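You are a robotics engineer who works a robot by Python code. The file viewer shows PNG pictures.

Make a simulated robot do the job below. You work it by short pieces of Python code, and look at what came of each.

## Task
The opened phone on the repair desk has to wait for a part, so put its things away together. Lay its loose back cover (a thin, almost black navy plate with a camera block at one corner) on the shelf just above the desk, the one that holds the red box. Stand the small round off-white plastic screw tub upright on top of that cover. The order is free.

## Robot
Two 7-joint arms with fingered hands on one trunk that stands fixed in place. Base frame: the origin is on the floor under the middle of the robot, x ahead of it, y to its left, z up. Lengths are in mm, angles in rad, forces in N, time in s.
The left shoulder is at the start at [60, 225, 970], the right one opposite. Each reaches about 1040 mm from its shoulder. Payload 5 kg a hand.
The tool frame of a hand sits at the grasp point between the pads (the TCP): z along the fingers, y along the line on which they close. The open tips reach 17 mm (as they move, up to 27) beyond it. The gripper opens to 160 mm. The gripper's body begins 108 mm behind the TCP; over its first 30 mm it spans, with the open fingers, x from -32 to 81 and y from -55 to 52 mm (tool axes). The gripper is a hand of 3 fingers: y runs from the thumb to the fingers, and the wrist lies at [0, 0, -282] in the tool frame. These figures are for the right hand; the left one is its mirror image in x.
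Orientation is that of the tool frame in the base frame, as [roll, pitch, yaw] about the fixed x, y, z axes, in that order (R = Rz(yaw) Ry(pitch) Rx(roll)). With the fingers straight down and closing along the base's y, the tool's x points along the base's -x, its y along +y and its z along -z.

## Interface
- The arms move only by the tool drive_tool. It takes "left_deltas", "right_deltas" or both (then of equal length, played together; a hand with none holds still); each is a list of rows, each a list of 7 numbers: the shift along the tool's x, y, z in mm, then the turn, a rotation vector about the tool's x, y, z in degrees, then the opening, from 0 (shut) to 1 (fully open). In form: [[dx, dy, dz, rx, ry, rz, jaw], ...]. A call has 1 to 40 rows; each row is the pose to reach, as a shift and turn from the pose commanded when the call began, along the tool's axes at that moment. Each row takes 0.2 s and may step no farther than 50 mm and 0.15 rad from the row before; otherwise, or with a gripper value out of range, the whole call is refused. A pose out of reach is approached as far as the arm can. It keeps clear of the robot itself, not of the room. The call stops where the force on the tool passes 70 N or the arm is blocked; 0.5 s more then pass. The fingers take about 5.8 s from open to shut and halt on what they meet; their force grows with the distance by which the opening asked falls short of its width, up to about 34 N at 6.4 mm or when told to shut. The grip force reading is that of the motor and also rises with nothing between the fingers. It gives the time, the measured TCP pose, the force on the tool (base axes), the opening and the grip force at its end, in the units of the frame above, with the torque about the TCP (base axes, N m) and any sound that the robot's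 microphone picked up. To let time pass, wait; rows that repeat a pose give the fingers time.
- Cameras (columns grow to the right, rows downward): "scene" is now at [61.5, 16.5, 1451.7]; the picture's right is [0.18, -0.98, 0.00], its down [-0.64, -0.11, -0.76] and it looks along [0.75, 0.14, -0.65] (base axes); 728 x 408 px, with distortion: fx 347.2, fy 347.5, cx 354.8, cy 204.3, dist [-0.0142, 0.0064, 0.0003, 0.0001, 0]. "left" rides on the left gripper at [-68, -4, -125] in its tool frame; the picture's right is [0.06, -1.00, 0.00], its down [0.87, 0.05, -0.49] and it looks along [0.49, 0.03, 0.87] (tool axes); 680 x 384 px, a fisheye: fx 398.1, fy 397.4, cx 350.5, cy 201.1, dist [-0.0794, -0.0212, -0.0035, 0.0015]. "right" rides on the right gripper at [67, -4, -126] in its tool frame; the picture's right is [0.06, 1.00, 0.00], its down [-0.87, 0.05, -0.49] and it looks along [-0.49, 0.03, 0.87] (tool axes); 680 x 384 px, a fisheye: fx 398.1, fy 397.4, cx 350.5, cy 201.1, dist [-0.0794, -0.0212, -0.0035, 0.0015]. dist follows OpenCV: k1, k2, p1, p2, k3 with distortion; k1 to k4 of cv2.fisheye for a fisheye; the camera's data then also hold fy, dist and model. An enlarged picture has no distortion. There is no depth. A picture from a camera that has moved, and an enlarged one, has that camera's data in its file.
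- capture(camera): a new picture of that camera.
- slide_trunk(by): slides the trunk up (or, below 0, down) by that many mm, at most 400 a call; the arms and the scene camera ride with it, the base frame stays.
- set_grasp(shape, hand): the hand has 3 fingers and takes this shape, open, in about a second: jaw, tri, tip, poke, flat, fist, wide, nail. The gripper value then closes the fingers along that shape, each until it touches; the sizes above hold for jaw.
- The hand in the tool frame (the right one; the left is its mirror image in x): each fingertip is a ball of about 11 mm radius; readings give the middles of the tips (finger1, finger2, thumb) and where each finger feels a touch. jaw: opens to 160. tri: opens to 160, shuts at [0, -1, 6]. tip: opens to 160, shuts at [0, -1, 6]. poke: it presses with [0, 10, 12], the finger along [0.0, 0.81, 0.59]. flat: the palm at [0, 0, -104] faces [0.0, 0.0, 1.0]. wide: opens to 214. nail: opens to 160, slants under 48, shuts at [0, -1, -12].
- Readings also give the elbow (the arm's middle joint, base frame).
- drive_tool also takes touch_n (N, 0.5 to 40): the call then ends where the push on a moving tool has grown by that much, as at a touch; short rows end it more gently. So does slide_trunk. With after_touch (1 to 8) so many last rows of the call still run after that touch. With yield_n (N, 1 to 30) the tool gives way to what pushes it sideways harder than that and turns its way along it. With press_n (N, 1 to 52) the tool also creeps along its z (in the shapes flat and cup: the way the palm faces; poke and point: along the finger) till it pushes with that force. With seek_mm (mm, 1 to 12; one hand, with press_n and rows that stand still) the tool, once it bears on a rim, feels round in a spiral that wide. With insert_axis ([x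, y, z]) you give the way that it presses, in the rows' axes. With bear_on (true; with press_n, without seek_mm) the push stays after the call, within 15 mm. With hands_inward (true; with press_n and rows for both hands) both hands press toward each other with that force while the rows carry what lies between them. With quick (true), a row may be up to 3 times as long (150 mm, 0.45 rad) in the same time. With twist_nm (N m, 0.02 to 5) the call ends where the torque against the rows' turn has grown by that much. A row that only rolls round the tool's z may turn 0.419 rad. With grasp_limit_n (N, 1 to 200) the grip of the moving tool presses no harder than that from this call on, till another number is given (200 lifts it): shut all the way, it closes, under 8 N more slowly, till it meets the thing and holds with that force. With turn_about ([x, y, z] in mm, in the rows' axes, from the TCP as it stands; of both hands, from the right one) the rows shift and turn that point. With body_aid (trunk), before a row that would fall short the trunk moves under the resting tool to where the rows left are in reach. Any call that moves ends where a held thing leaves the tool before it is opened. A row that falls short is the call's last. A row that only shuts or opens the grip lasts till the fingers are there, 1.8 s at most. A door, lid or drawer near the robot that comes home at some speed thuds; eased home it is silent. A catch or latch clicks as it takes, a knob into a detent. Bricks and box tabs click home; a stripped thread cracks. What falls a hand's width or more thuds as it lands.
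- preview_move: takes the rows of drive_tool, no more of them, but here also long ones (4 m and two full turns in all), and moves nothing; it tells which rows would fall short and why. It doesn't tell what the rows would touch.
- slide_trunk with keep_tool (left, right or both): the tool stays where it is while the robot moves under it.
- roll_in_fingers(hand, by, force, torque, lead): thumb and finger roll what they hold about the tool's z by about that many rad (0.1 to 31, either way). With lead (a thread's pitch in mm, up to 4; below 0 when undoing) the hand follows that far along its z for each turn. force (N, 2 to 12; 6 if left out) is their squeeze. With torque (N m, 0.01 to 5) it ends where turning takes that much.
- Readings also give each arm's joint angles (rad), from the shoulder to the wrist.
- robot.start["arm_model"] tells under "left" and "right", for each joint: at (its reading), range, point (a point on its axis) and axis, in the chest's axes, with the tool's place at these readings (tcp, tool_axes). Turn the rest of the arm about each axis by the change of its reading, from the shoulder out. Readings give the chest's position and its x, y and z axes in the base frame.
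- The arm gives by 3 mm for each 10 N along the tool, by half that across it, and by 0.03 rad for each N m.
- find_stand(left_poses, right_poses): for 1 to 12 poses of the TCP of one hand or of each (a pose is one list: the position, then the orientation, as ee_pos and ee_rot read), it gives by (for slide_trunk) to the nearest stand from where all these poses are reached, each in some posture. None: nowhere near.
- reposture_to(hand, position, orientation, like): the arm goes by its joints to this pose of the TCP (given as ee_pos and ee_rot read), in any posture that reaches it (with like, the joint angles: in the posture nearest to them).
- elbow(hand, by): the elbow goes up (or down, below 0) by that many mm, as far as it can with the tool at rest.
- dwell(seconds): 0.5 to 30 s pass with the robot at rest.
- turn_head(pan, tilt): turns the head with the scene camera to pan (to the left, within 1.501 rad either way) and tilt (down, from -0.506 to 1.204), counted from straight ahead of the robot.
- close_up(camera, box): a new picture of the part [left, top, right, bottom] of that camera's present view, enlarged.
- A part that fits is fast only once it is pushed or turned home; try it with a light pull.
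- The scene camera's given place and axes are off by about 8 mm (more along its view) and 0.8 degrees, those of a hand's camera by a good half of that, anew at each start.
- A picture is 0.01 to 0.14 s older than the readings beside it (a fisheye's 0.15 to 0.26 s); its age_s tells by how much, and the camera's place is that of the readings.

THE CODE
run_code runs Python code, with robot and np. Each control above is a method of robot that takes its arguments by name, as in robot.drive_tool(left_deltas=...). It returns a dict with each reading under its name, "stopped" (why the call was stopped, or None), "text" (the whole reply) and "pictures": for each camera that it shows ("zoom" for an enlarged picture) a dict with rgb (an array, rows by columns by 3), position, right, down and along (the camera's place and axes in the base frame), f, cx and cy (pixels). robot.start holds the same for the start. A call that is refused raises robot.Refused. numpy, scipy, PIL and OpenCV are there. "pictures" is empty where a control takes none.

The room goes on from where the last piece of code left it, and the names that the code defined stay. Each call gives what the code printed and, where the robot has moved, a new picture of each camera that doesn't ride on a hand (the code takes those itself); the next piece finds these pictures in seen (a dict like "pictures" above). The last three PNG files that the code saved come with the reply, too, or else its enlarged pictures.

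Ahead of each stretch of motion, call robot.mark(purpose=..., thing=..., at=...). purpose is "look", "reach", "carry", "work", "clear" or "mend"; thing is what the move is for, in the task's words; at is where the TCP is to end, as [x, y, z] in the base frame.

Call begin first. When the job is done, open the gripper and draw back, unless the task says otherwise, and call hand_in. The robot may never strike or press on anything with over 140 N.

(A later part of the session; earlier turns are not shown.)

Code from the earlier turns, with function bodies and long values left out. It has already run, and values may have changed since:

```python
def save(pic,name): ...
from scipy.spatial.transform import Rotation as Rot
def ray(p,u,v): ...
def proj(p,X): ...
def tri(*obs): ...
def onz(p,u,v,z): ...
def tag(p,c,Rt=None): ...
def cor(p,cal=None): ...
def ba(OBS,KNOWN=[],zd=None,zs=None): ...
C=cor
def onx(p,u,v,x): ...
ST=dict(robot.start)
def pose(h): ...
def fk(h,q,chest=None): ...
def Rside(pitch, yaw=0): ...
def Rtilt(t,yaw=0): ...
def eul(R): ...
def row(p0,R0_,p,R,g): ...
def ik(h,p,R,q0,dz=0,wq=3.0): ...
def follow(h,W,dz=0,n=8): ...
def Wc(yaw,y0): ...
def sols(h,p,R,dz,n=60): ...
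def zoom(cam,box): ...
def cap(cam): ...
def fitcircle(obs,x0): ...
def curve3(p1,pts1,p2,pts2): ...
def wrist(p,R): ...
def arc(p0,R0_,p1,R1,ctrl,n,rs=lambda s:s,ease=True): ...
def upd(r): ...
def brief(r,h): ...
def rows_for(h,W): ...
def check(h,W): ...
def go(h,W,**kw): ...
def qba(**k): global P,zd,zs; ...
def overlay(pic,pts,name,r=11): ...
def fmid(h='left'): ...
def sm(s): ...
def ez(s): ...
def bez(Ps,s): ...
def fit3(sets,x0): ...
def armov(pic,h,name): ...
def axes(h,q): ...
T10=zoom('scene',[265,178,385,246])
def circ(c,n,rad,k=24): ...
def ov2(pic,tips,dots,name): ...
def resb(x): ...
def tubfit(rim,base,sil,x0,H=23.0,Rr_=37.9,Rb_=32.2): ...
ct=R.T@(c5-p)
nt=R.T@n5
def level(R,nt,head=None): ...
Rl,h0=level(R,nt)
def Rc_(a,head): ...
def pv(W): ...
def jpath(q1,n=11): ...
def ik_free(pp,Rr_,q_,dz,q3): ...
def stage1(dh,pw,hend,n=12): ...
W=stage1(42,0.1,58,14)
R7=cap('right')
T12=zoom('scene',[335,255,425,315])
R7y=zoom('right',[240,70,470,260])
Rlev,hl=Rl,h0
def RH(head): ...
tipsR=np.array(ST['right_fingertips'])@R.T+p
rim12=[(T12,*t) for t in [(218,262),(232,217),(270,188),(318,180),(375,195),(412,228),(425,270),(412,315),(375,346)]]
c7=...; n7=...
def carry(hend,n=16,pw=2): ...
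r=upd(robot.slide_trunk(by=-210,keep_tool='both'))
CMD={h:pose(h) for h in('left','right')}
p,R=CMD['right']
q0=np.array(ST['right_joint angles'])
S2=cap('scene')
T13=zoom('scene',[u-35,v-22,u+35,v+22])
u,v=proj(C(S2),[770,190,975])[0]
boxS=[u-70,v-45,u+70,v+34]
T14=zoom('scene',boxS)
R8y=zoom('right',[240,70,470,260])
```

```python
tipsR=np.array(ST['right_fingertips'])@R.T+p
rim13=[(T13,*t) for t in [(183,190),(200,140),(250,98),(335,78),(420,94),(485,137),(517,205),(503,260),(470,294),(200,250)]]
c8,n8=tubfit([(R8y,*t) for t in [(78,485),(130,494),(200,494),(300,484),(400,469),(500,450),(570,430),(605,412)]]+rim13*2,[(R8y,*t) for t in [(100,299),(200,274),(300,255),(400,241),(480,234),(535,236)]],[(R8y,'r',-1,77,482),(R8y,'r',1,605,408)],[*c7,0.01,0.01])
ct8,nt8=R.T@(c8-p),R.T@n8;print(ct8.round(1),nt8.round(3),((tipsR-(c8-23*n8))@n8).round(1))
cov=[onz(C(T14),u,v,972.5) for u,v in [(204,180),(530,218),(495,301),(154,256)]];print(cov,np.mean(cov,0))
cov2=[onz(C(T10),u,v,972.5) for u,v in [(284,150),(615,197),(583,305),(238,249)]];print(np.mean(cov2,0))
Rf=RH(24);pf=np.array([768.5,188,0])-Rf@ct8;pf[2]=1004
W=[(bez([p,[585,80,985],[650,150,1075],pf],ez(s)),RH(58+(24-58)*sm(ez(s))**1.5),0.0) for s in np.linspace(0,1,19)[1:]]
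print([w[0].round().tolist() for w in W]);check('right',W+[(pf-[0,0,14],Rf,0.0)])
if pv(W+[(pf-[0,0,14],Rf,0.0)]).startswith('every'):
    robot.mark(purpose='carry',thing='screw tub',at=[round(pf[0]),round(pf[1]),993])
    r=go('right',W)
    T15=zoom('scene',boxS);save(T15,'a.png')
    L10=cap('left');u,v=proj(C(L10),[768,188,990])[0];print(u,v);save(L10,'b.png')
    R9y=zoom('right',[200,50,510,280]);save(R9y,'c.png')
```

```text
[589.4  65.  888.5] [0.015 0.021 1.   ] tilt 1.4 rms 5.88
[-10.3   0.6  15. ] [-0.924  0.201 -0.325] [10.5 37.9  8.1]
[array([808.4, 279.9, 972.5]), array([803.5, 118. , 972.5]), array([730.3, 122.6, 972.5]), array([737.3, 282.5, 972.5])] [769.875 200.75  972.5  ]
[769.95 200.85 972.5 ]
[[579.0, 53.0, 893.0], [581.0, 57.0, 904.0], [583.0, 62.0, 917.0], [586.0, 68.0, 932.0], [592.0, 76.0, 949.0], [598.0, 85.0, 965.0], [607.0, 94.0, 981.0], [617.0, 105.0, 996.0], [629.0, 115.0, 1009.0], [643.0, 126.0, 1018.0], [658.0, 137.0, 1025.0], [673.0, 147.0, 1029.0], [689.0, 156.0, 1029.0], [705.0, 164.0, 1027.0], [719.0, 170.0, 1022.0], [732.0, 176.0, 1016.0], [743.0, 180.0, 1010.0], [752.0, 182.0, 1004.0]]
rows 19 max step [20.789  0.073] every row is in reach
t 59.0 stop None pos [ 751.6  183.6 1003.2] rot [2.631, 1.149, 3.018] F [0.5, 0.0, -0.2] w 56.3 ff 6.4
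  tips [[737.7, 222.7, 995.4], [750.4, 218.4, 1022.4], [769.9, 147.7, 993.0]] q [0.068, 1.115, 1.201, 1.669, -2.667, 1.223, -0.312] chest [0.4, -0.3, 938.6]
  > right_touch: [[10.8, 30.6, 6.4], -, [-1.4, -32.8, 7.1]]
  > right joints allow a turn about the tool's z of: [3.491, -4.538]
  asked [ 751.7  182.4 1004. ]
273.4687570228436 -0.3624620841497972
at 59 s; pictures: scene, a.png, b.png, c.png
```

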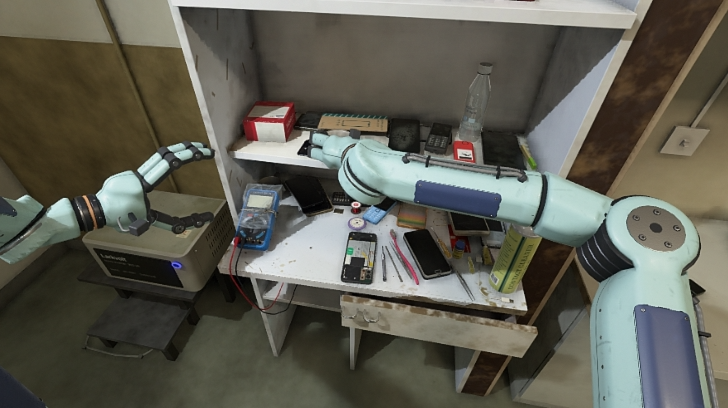

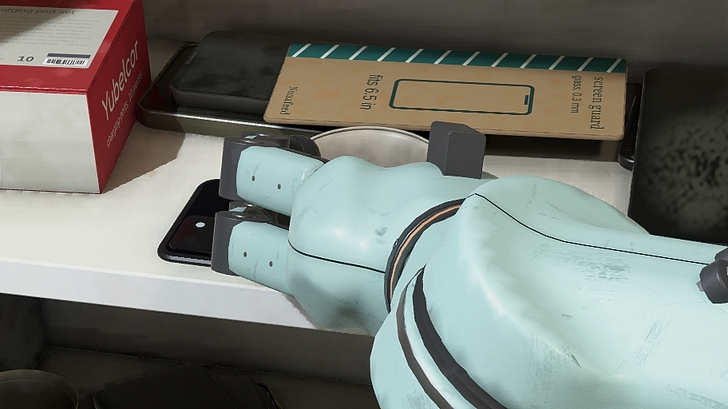

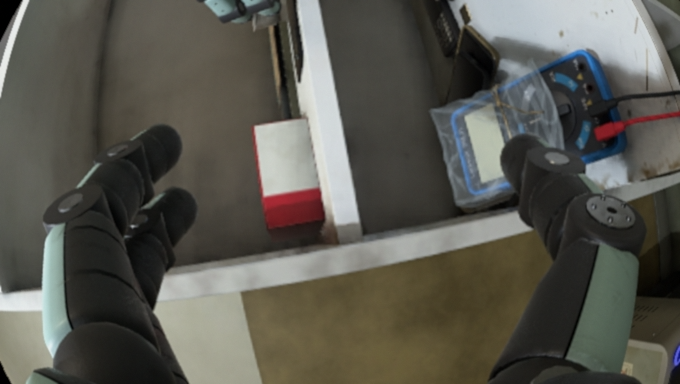

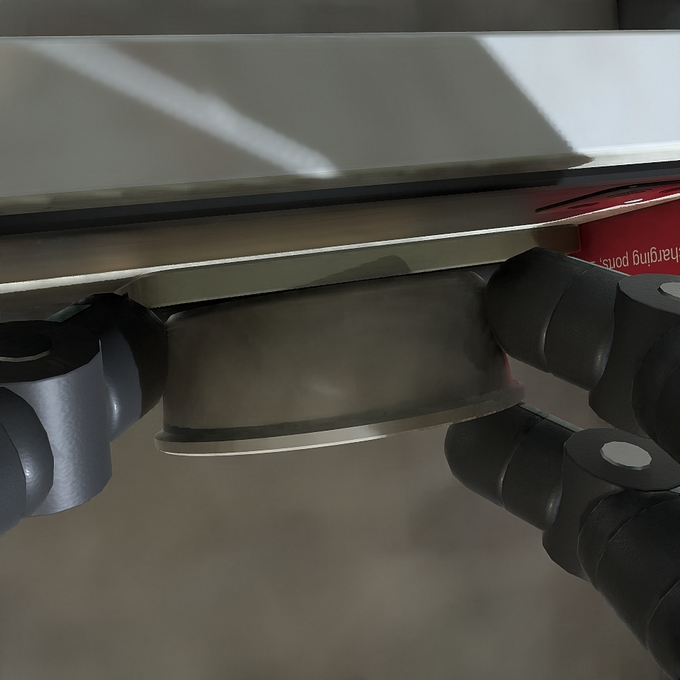

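```python
p,R=CMD['right'];c9=p+R@ct8;print('tub',c9.round(1),'far rim seen',onz(C(T15),372,126,c9[2]),onz(C(T15),315,135,c9[2]),onz(C(T15),425,140,c9[2]))
d=np.array([769.0-c9[0],0,0])
W=[(p+d*min(1,k/3)-[0,0,z],R,0.0) for k,z in enumerate((3,6,8,9,10,11,12,13,14),1)]
r=go('right',W,touch_n=2)
R10y=zoom('right',[200,50,510,280]);save(R10y,'c.png')
L11=zoom('left',[210,0,330,70]);save(L11,'b.png')
```

```text
tub [ 768.3  189.4 1007.3] far rim seen [ 812.   195.8 1007.3] [ 798.4  220.  1007.3] [ 803.5  168.6 1007.3]
t 60.5 stop stopped in row 5 (right hand): the force on the tool changed by as much as was asked; the commanded pose now lies on the row's line, as far along as the tool got pos [752.4 184.3 996.6] rot [2.633, 1.15, 3.019] F [-0.3, 0.1, 0.8] w 56.3 ff 6.9
  tips [[738.6, 223.4, 988.8], [751.2, 219.1, 1015.8], [770.6, 148.4, 986.4]] q [0.068, 1.122, 1.19, 1.67, -2.681, 1.218, -0.3] chest [0.3, -0.3, 938.6]
  > right_touch: [[11.4, 31.0, 6.4], -, [0.3, -33.6, 9.0]]
  > right joints allow a turn about the tool's z of: [3.491, -4.538]
  asked [752.3 183.6 989.2]
at 60 s; pictures: scene, c.png, b.png
```

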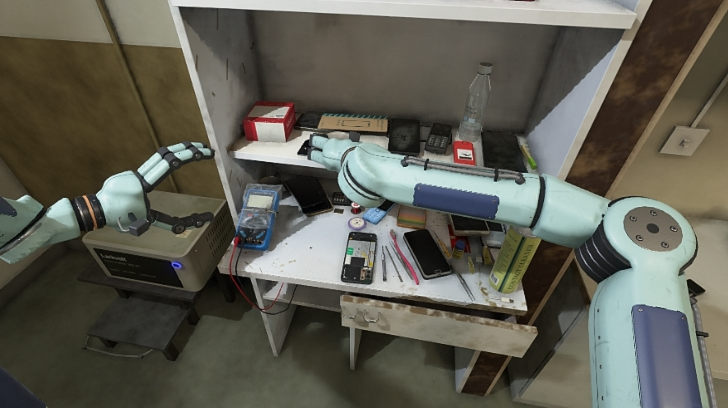

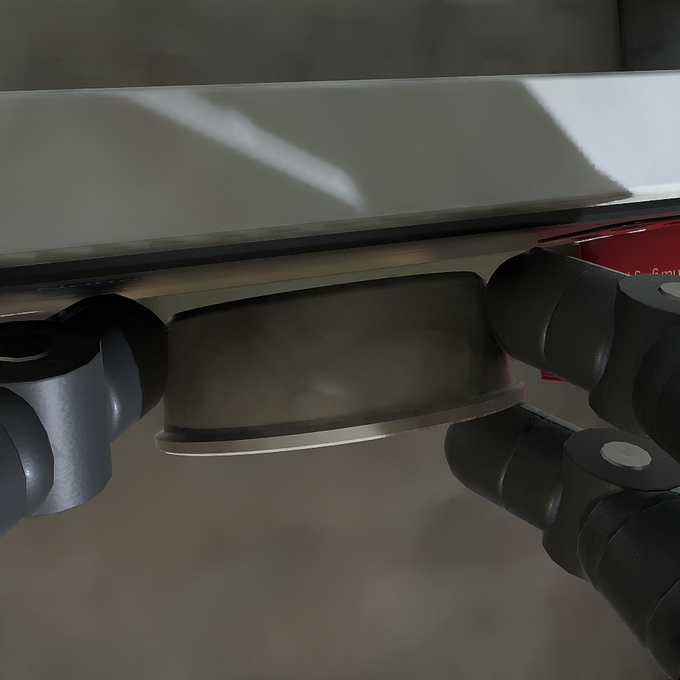

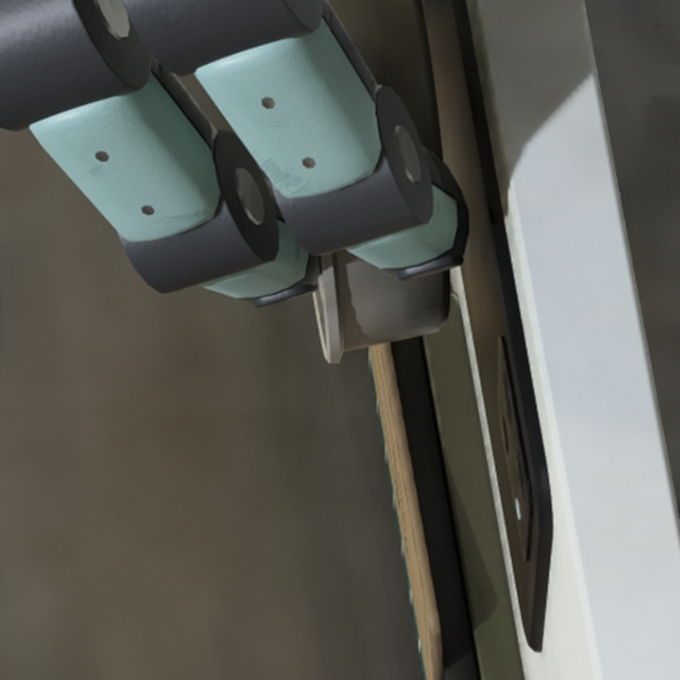

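```python
p,R=CMD['right'];tipsR=np.array(ST['right_fingertips'])@R.T+p
T16=zoom('scene',[305,118,365,152])
c10=p+R@ct8;n10=R@nt8
covp=[[807.5,281,972.4],[804,118,972.4],[730,120,972.4],[734,283,972.4]]
ov2(L11,tipsR[:2],circ(c10,n10,37.9)+circ(c10-23*n10,n10,32.2)+covp,'a.png')
ov2(T16,tipsR[:2],circ(c10,n10,37.9),'b.png');print(c10)
```

```text
[ 769.1248972   190.07328068 1000.75174017]
at 60 s; pictures: a.png, b.png
```

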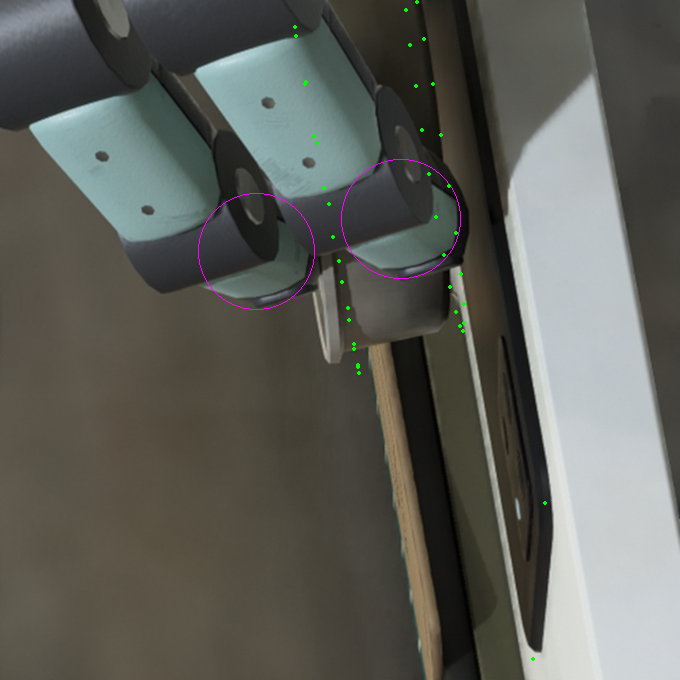

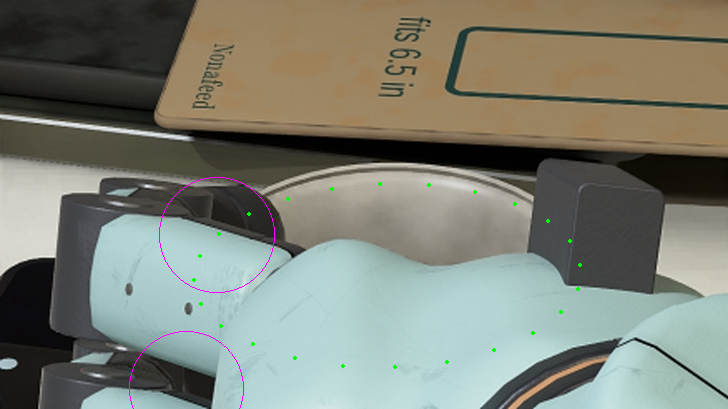

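```python
p,R=CMD['right']
W=[(p+[-1.0*min(1,k/2),0,max(0,g-0.39)*160*0.11],R,g) for k,g in enumerate((0.37,0.39,0.41,0.43,0.45,0.47,0.50,0.54,0.58),1)]
robot.mark(purpose='clear',thing='screw tub',at=W[-1][0].round().tolist())
r=go('right',W)
R11y=zoom('right',[180,50,530,290]);save(R11y,'c.png')
L12=zoom('left',[210,0,330,70]);save(L12,'b.png')
T17=zoom('scene',boxS);save(T17,'a.png')
```

```text
t 63.8 stop None pos [752.1 184.5 999.4] rot [2.638, 1.154, 3.023] F [-0.5, 0.9, 3.2] w 94.0 ff 0.0
  tips [[733.9, 239.3, 995.1], [744.5, 238.0, 1021.3], [777.5, 129.7, 984.9]] q [0.066, 1.115, 1.19, 1.67, -2.674, 1.218, -0.304] chest [0.2, -0.3, 938.6]
  > right_touch: [-, -, [6.8, -69.7, 16.8]]
  > right joints allow a turn about the tool's z of: [3.491, -4.538]
  asked [751.4 184.3 999.9]
at 64 s; pictures: scene, c.png, b.png, a.png
```

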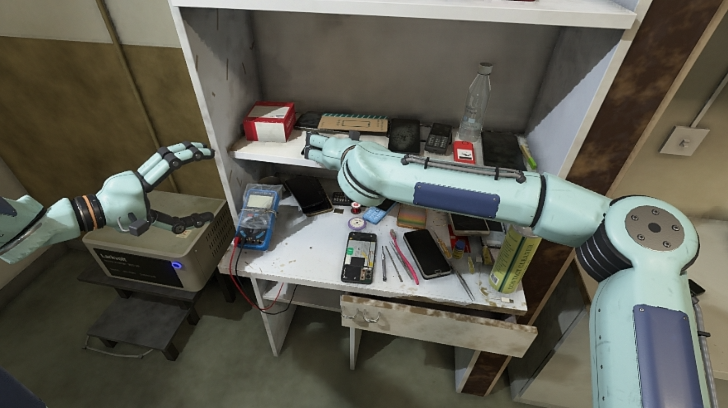

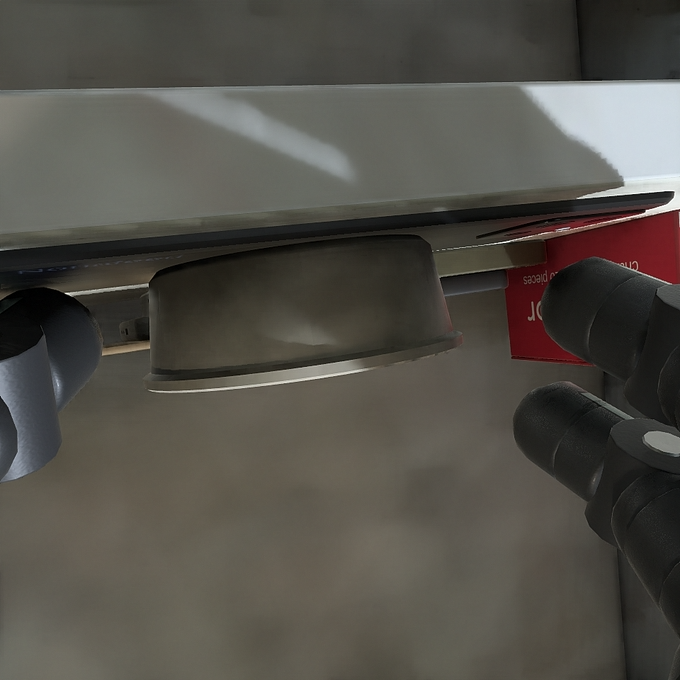

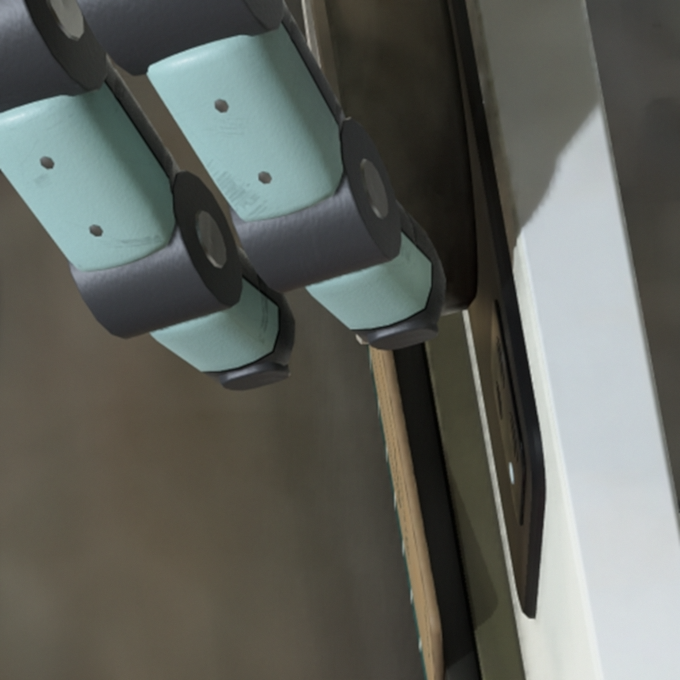

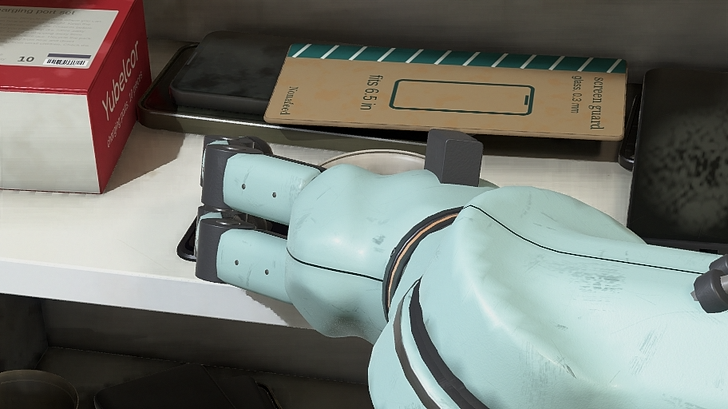

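```python
p,R=CMD['right']
W=[(p+[0,0,6],R,0.58),(p+[-1,0,16],R,0.6)]
for s in np.linspace(0,1,13)[1:]:
    e=0.7*s+0.3*sm(s);W.append((bez([p+[-1,0,16],p+[-15,-5,60],[660,130,1070],[600,10,1070]],e),R,0.6+0.35*s))
check('right',W)
if pv(W).startswith('every'):
    robot.mark(purpose='clear',thing='screw tub',at=[600,10,1070])
    r=go('right',W)
    T18=zoom('scene',boxS);save(T18,'a.png')
    T19=zoom('scene',[298,122,378,168]);save(T19,'b.png')
    T20=zoom('scene',[220,160,550,345]);save(T20,'c.png')
```

```text
rows 14 max step [28.561  0.   ] every row is in reach
t 67.1 stop None pos [ 600.3   11.9 1069.1] rot [2.63, 1.15, 3.015] F [0.4, 0.1, -1.2] w 141.1 ff 0.0
  tips [[570.7, 93.7, 1069.8], [582.8, 91.8, 1097.8], [633.0, -64.5, 1049.6]] q [0.634, 0.759, 1.653, 2.25, -2.428, 1.265, -0.251] chest [0.5, -0.2, 939.0]
  > right joints allow a turn about the tool's z of: [3.84, -3.491]
  asked [ 600.   10. 1070.]
at 67 s; pictures: scene, a.png, b.png, c.png
```

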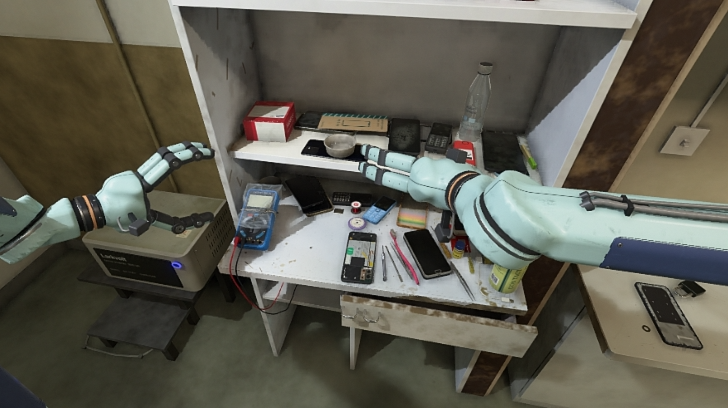

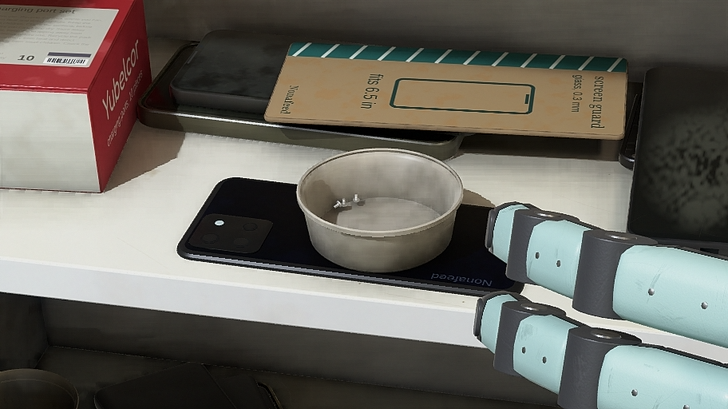

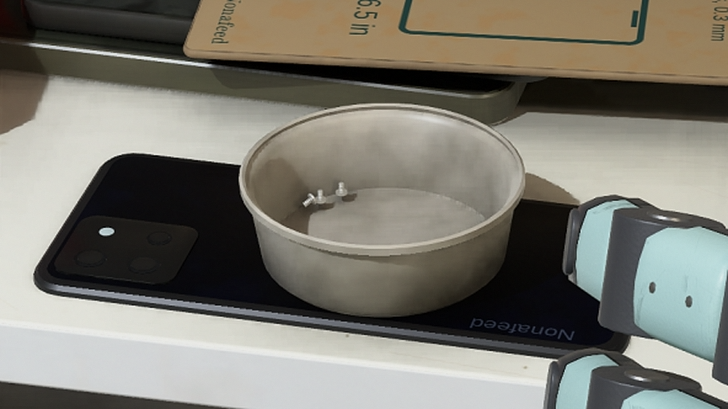

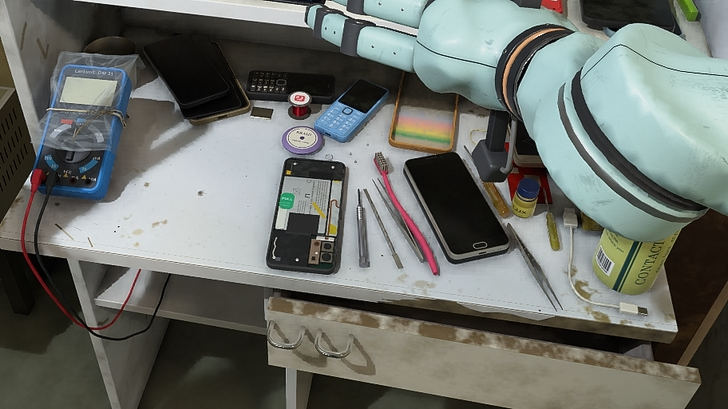

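Request:
hand_in()

```text
Handed in.
```

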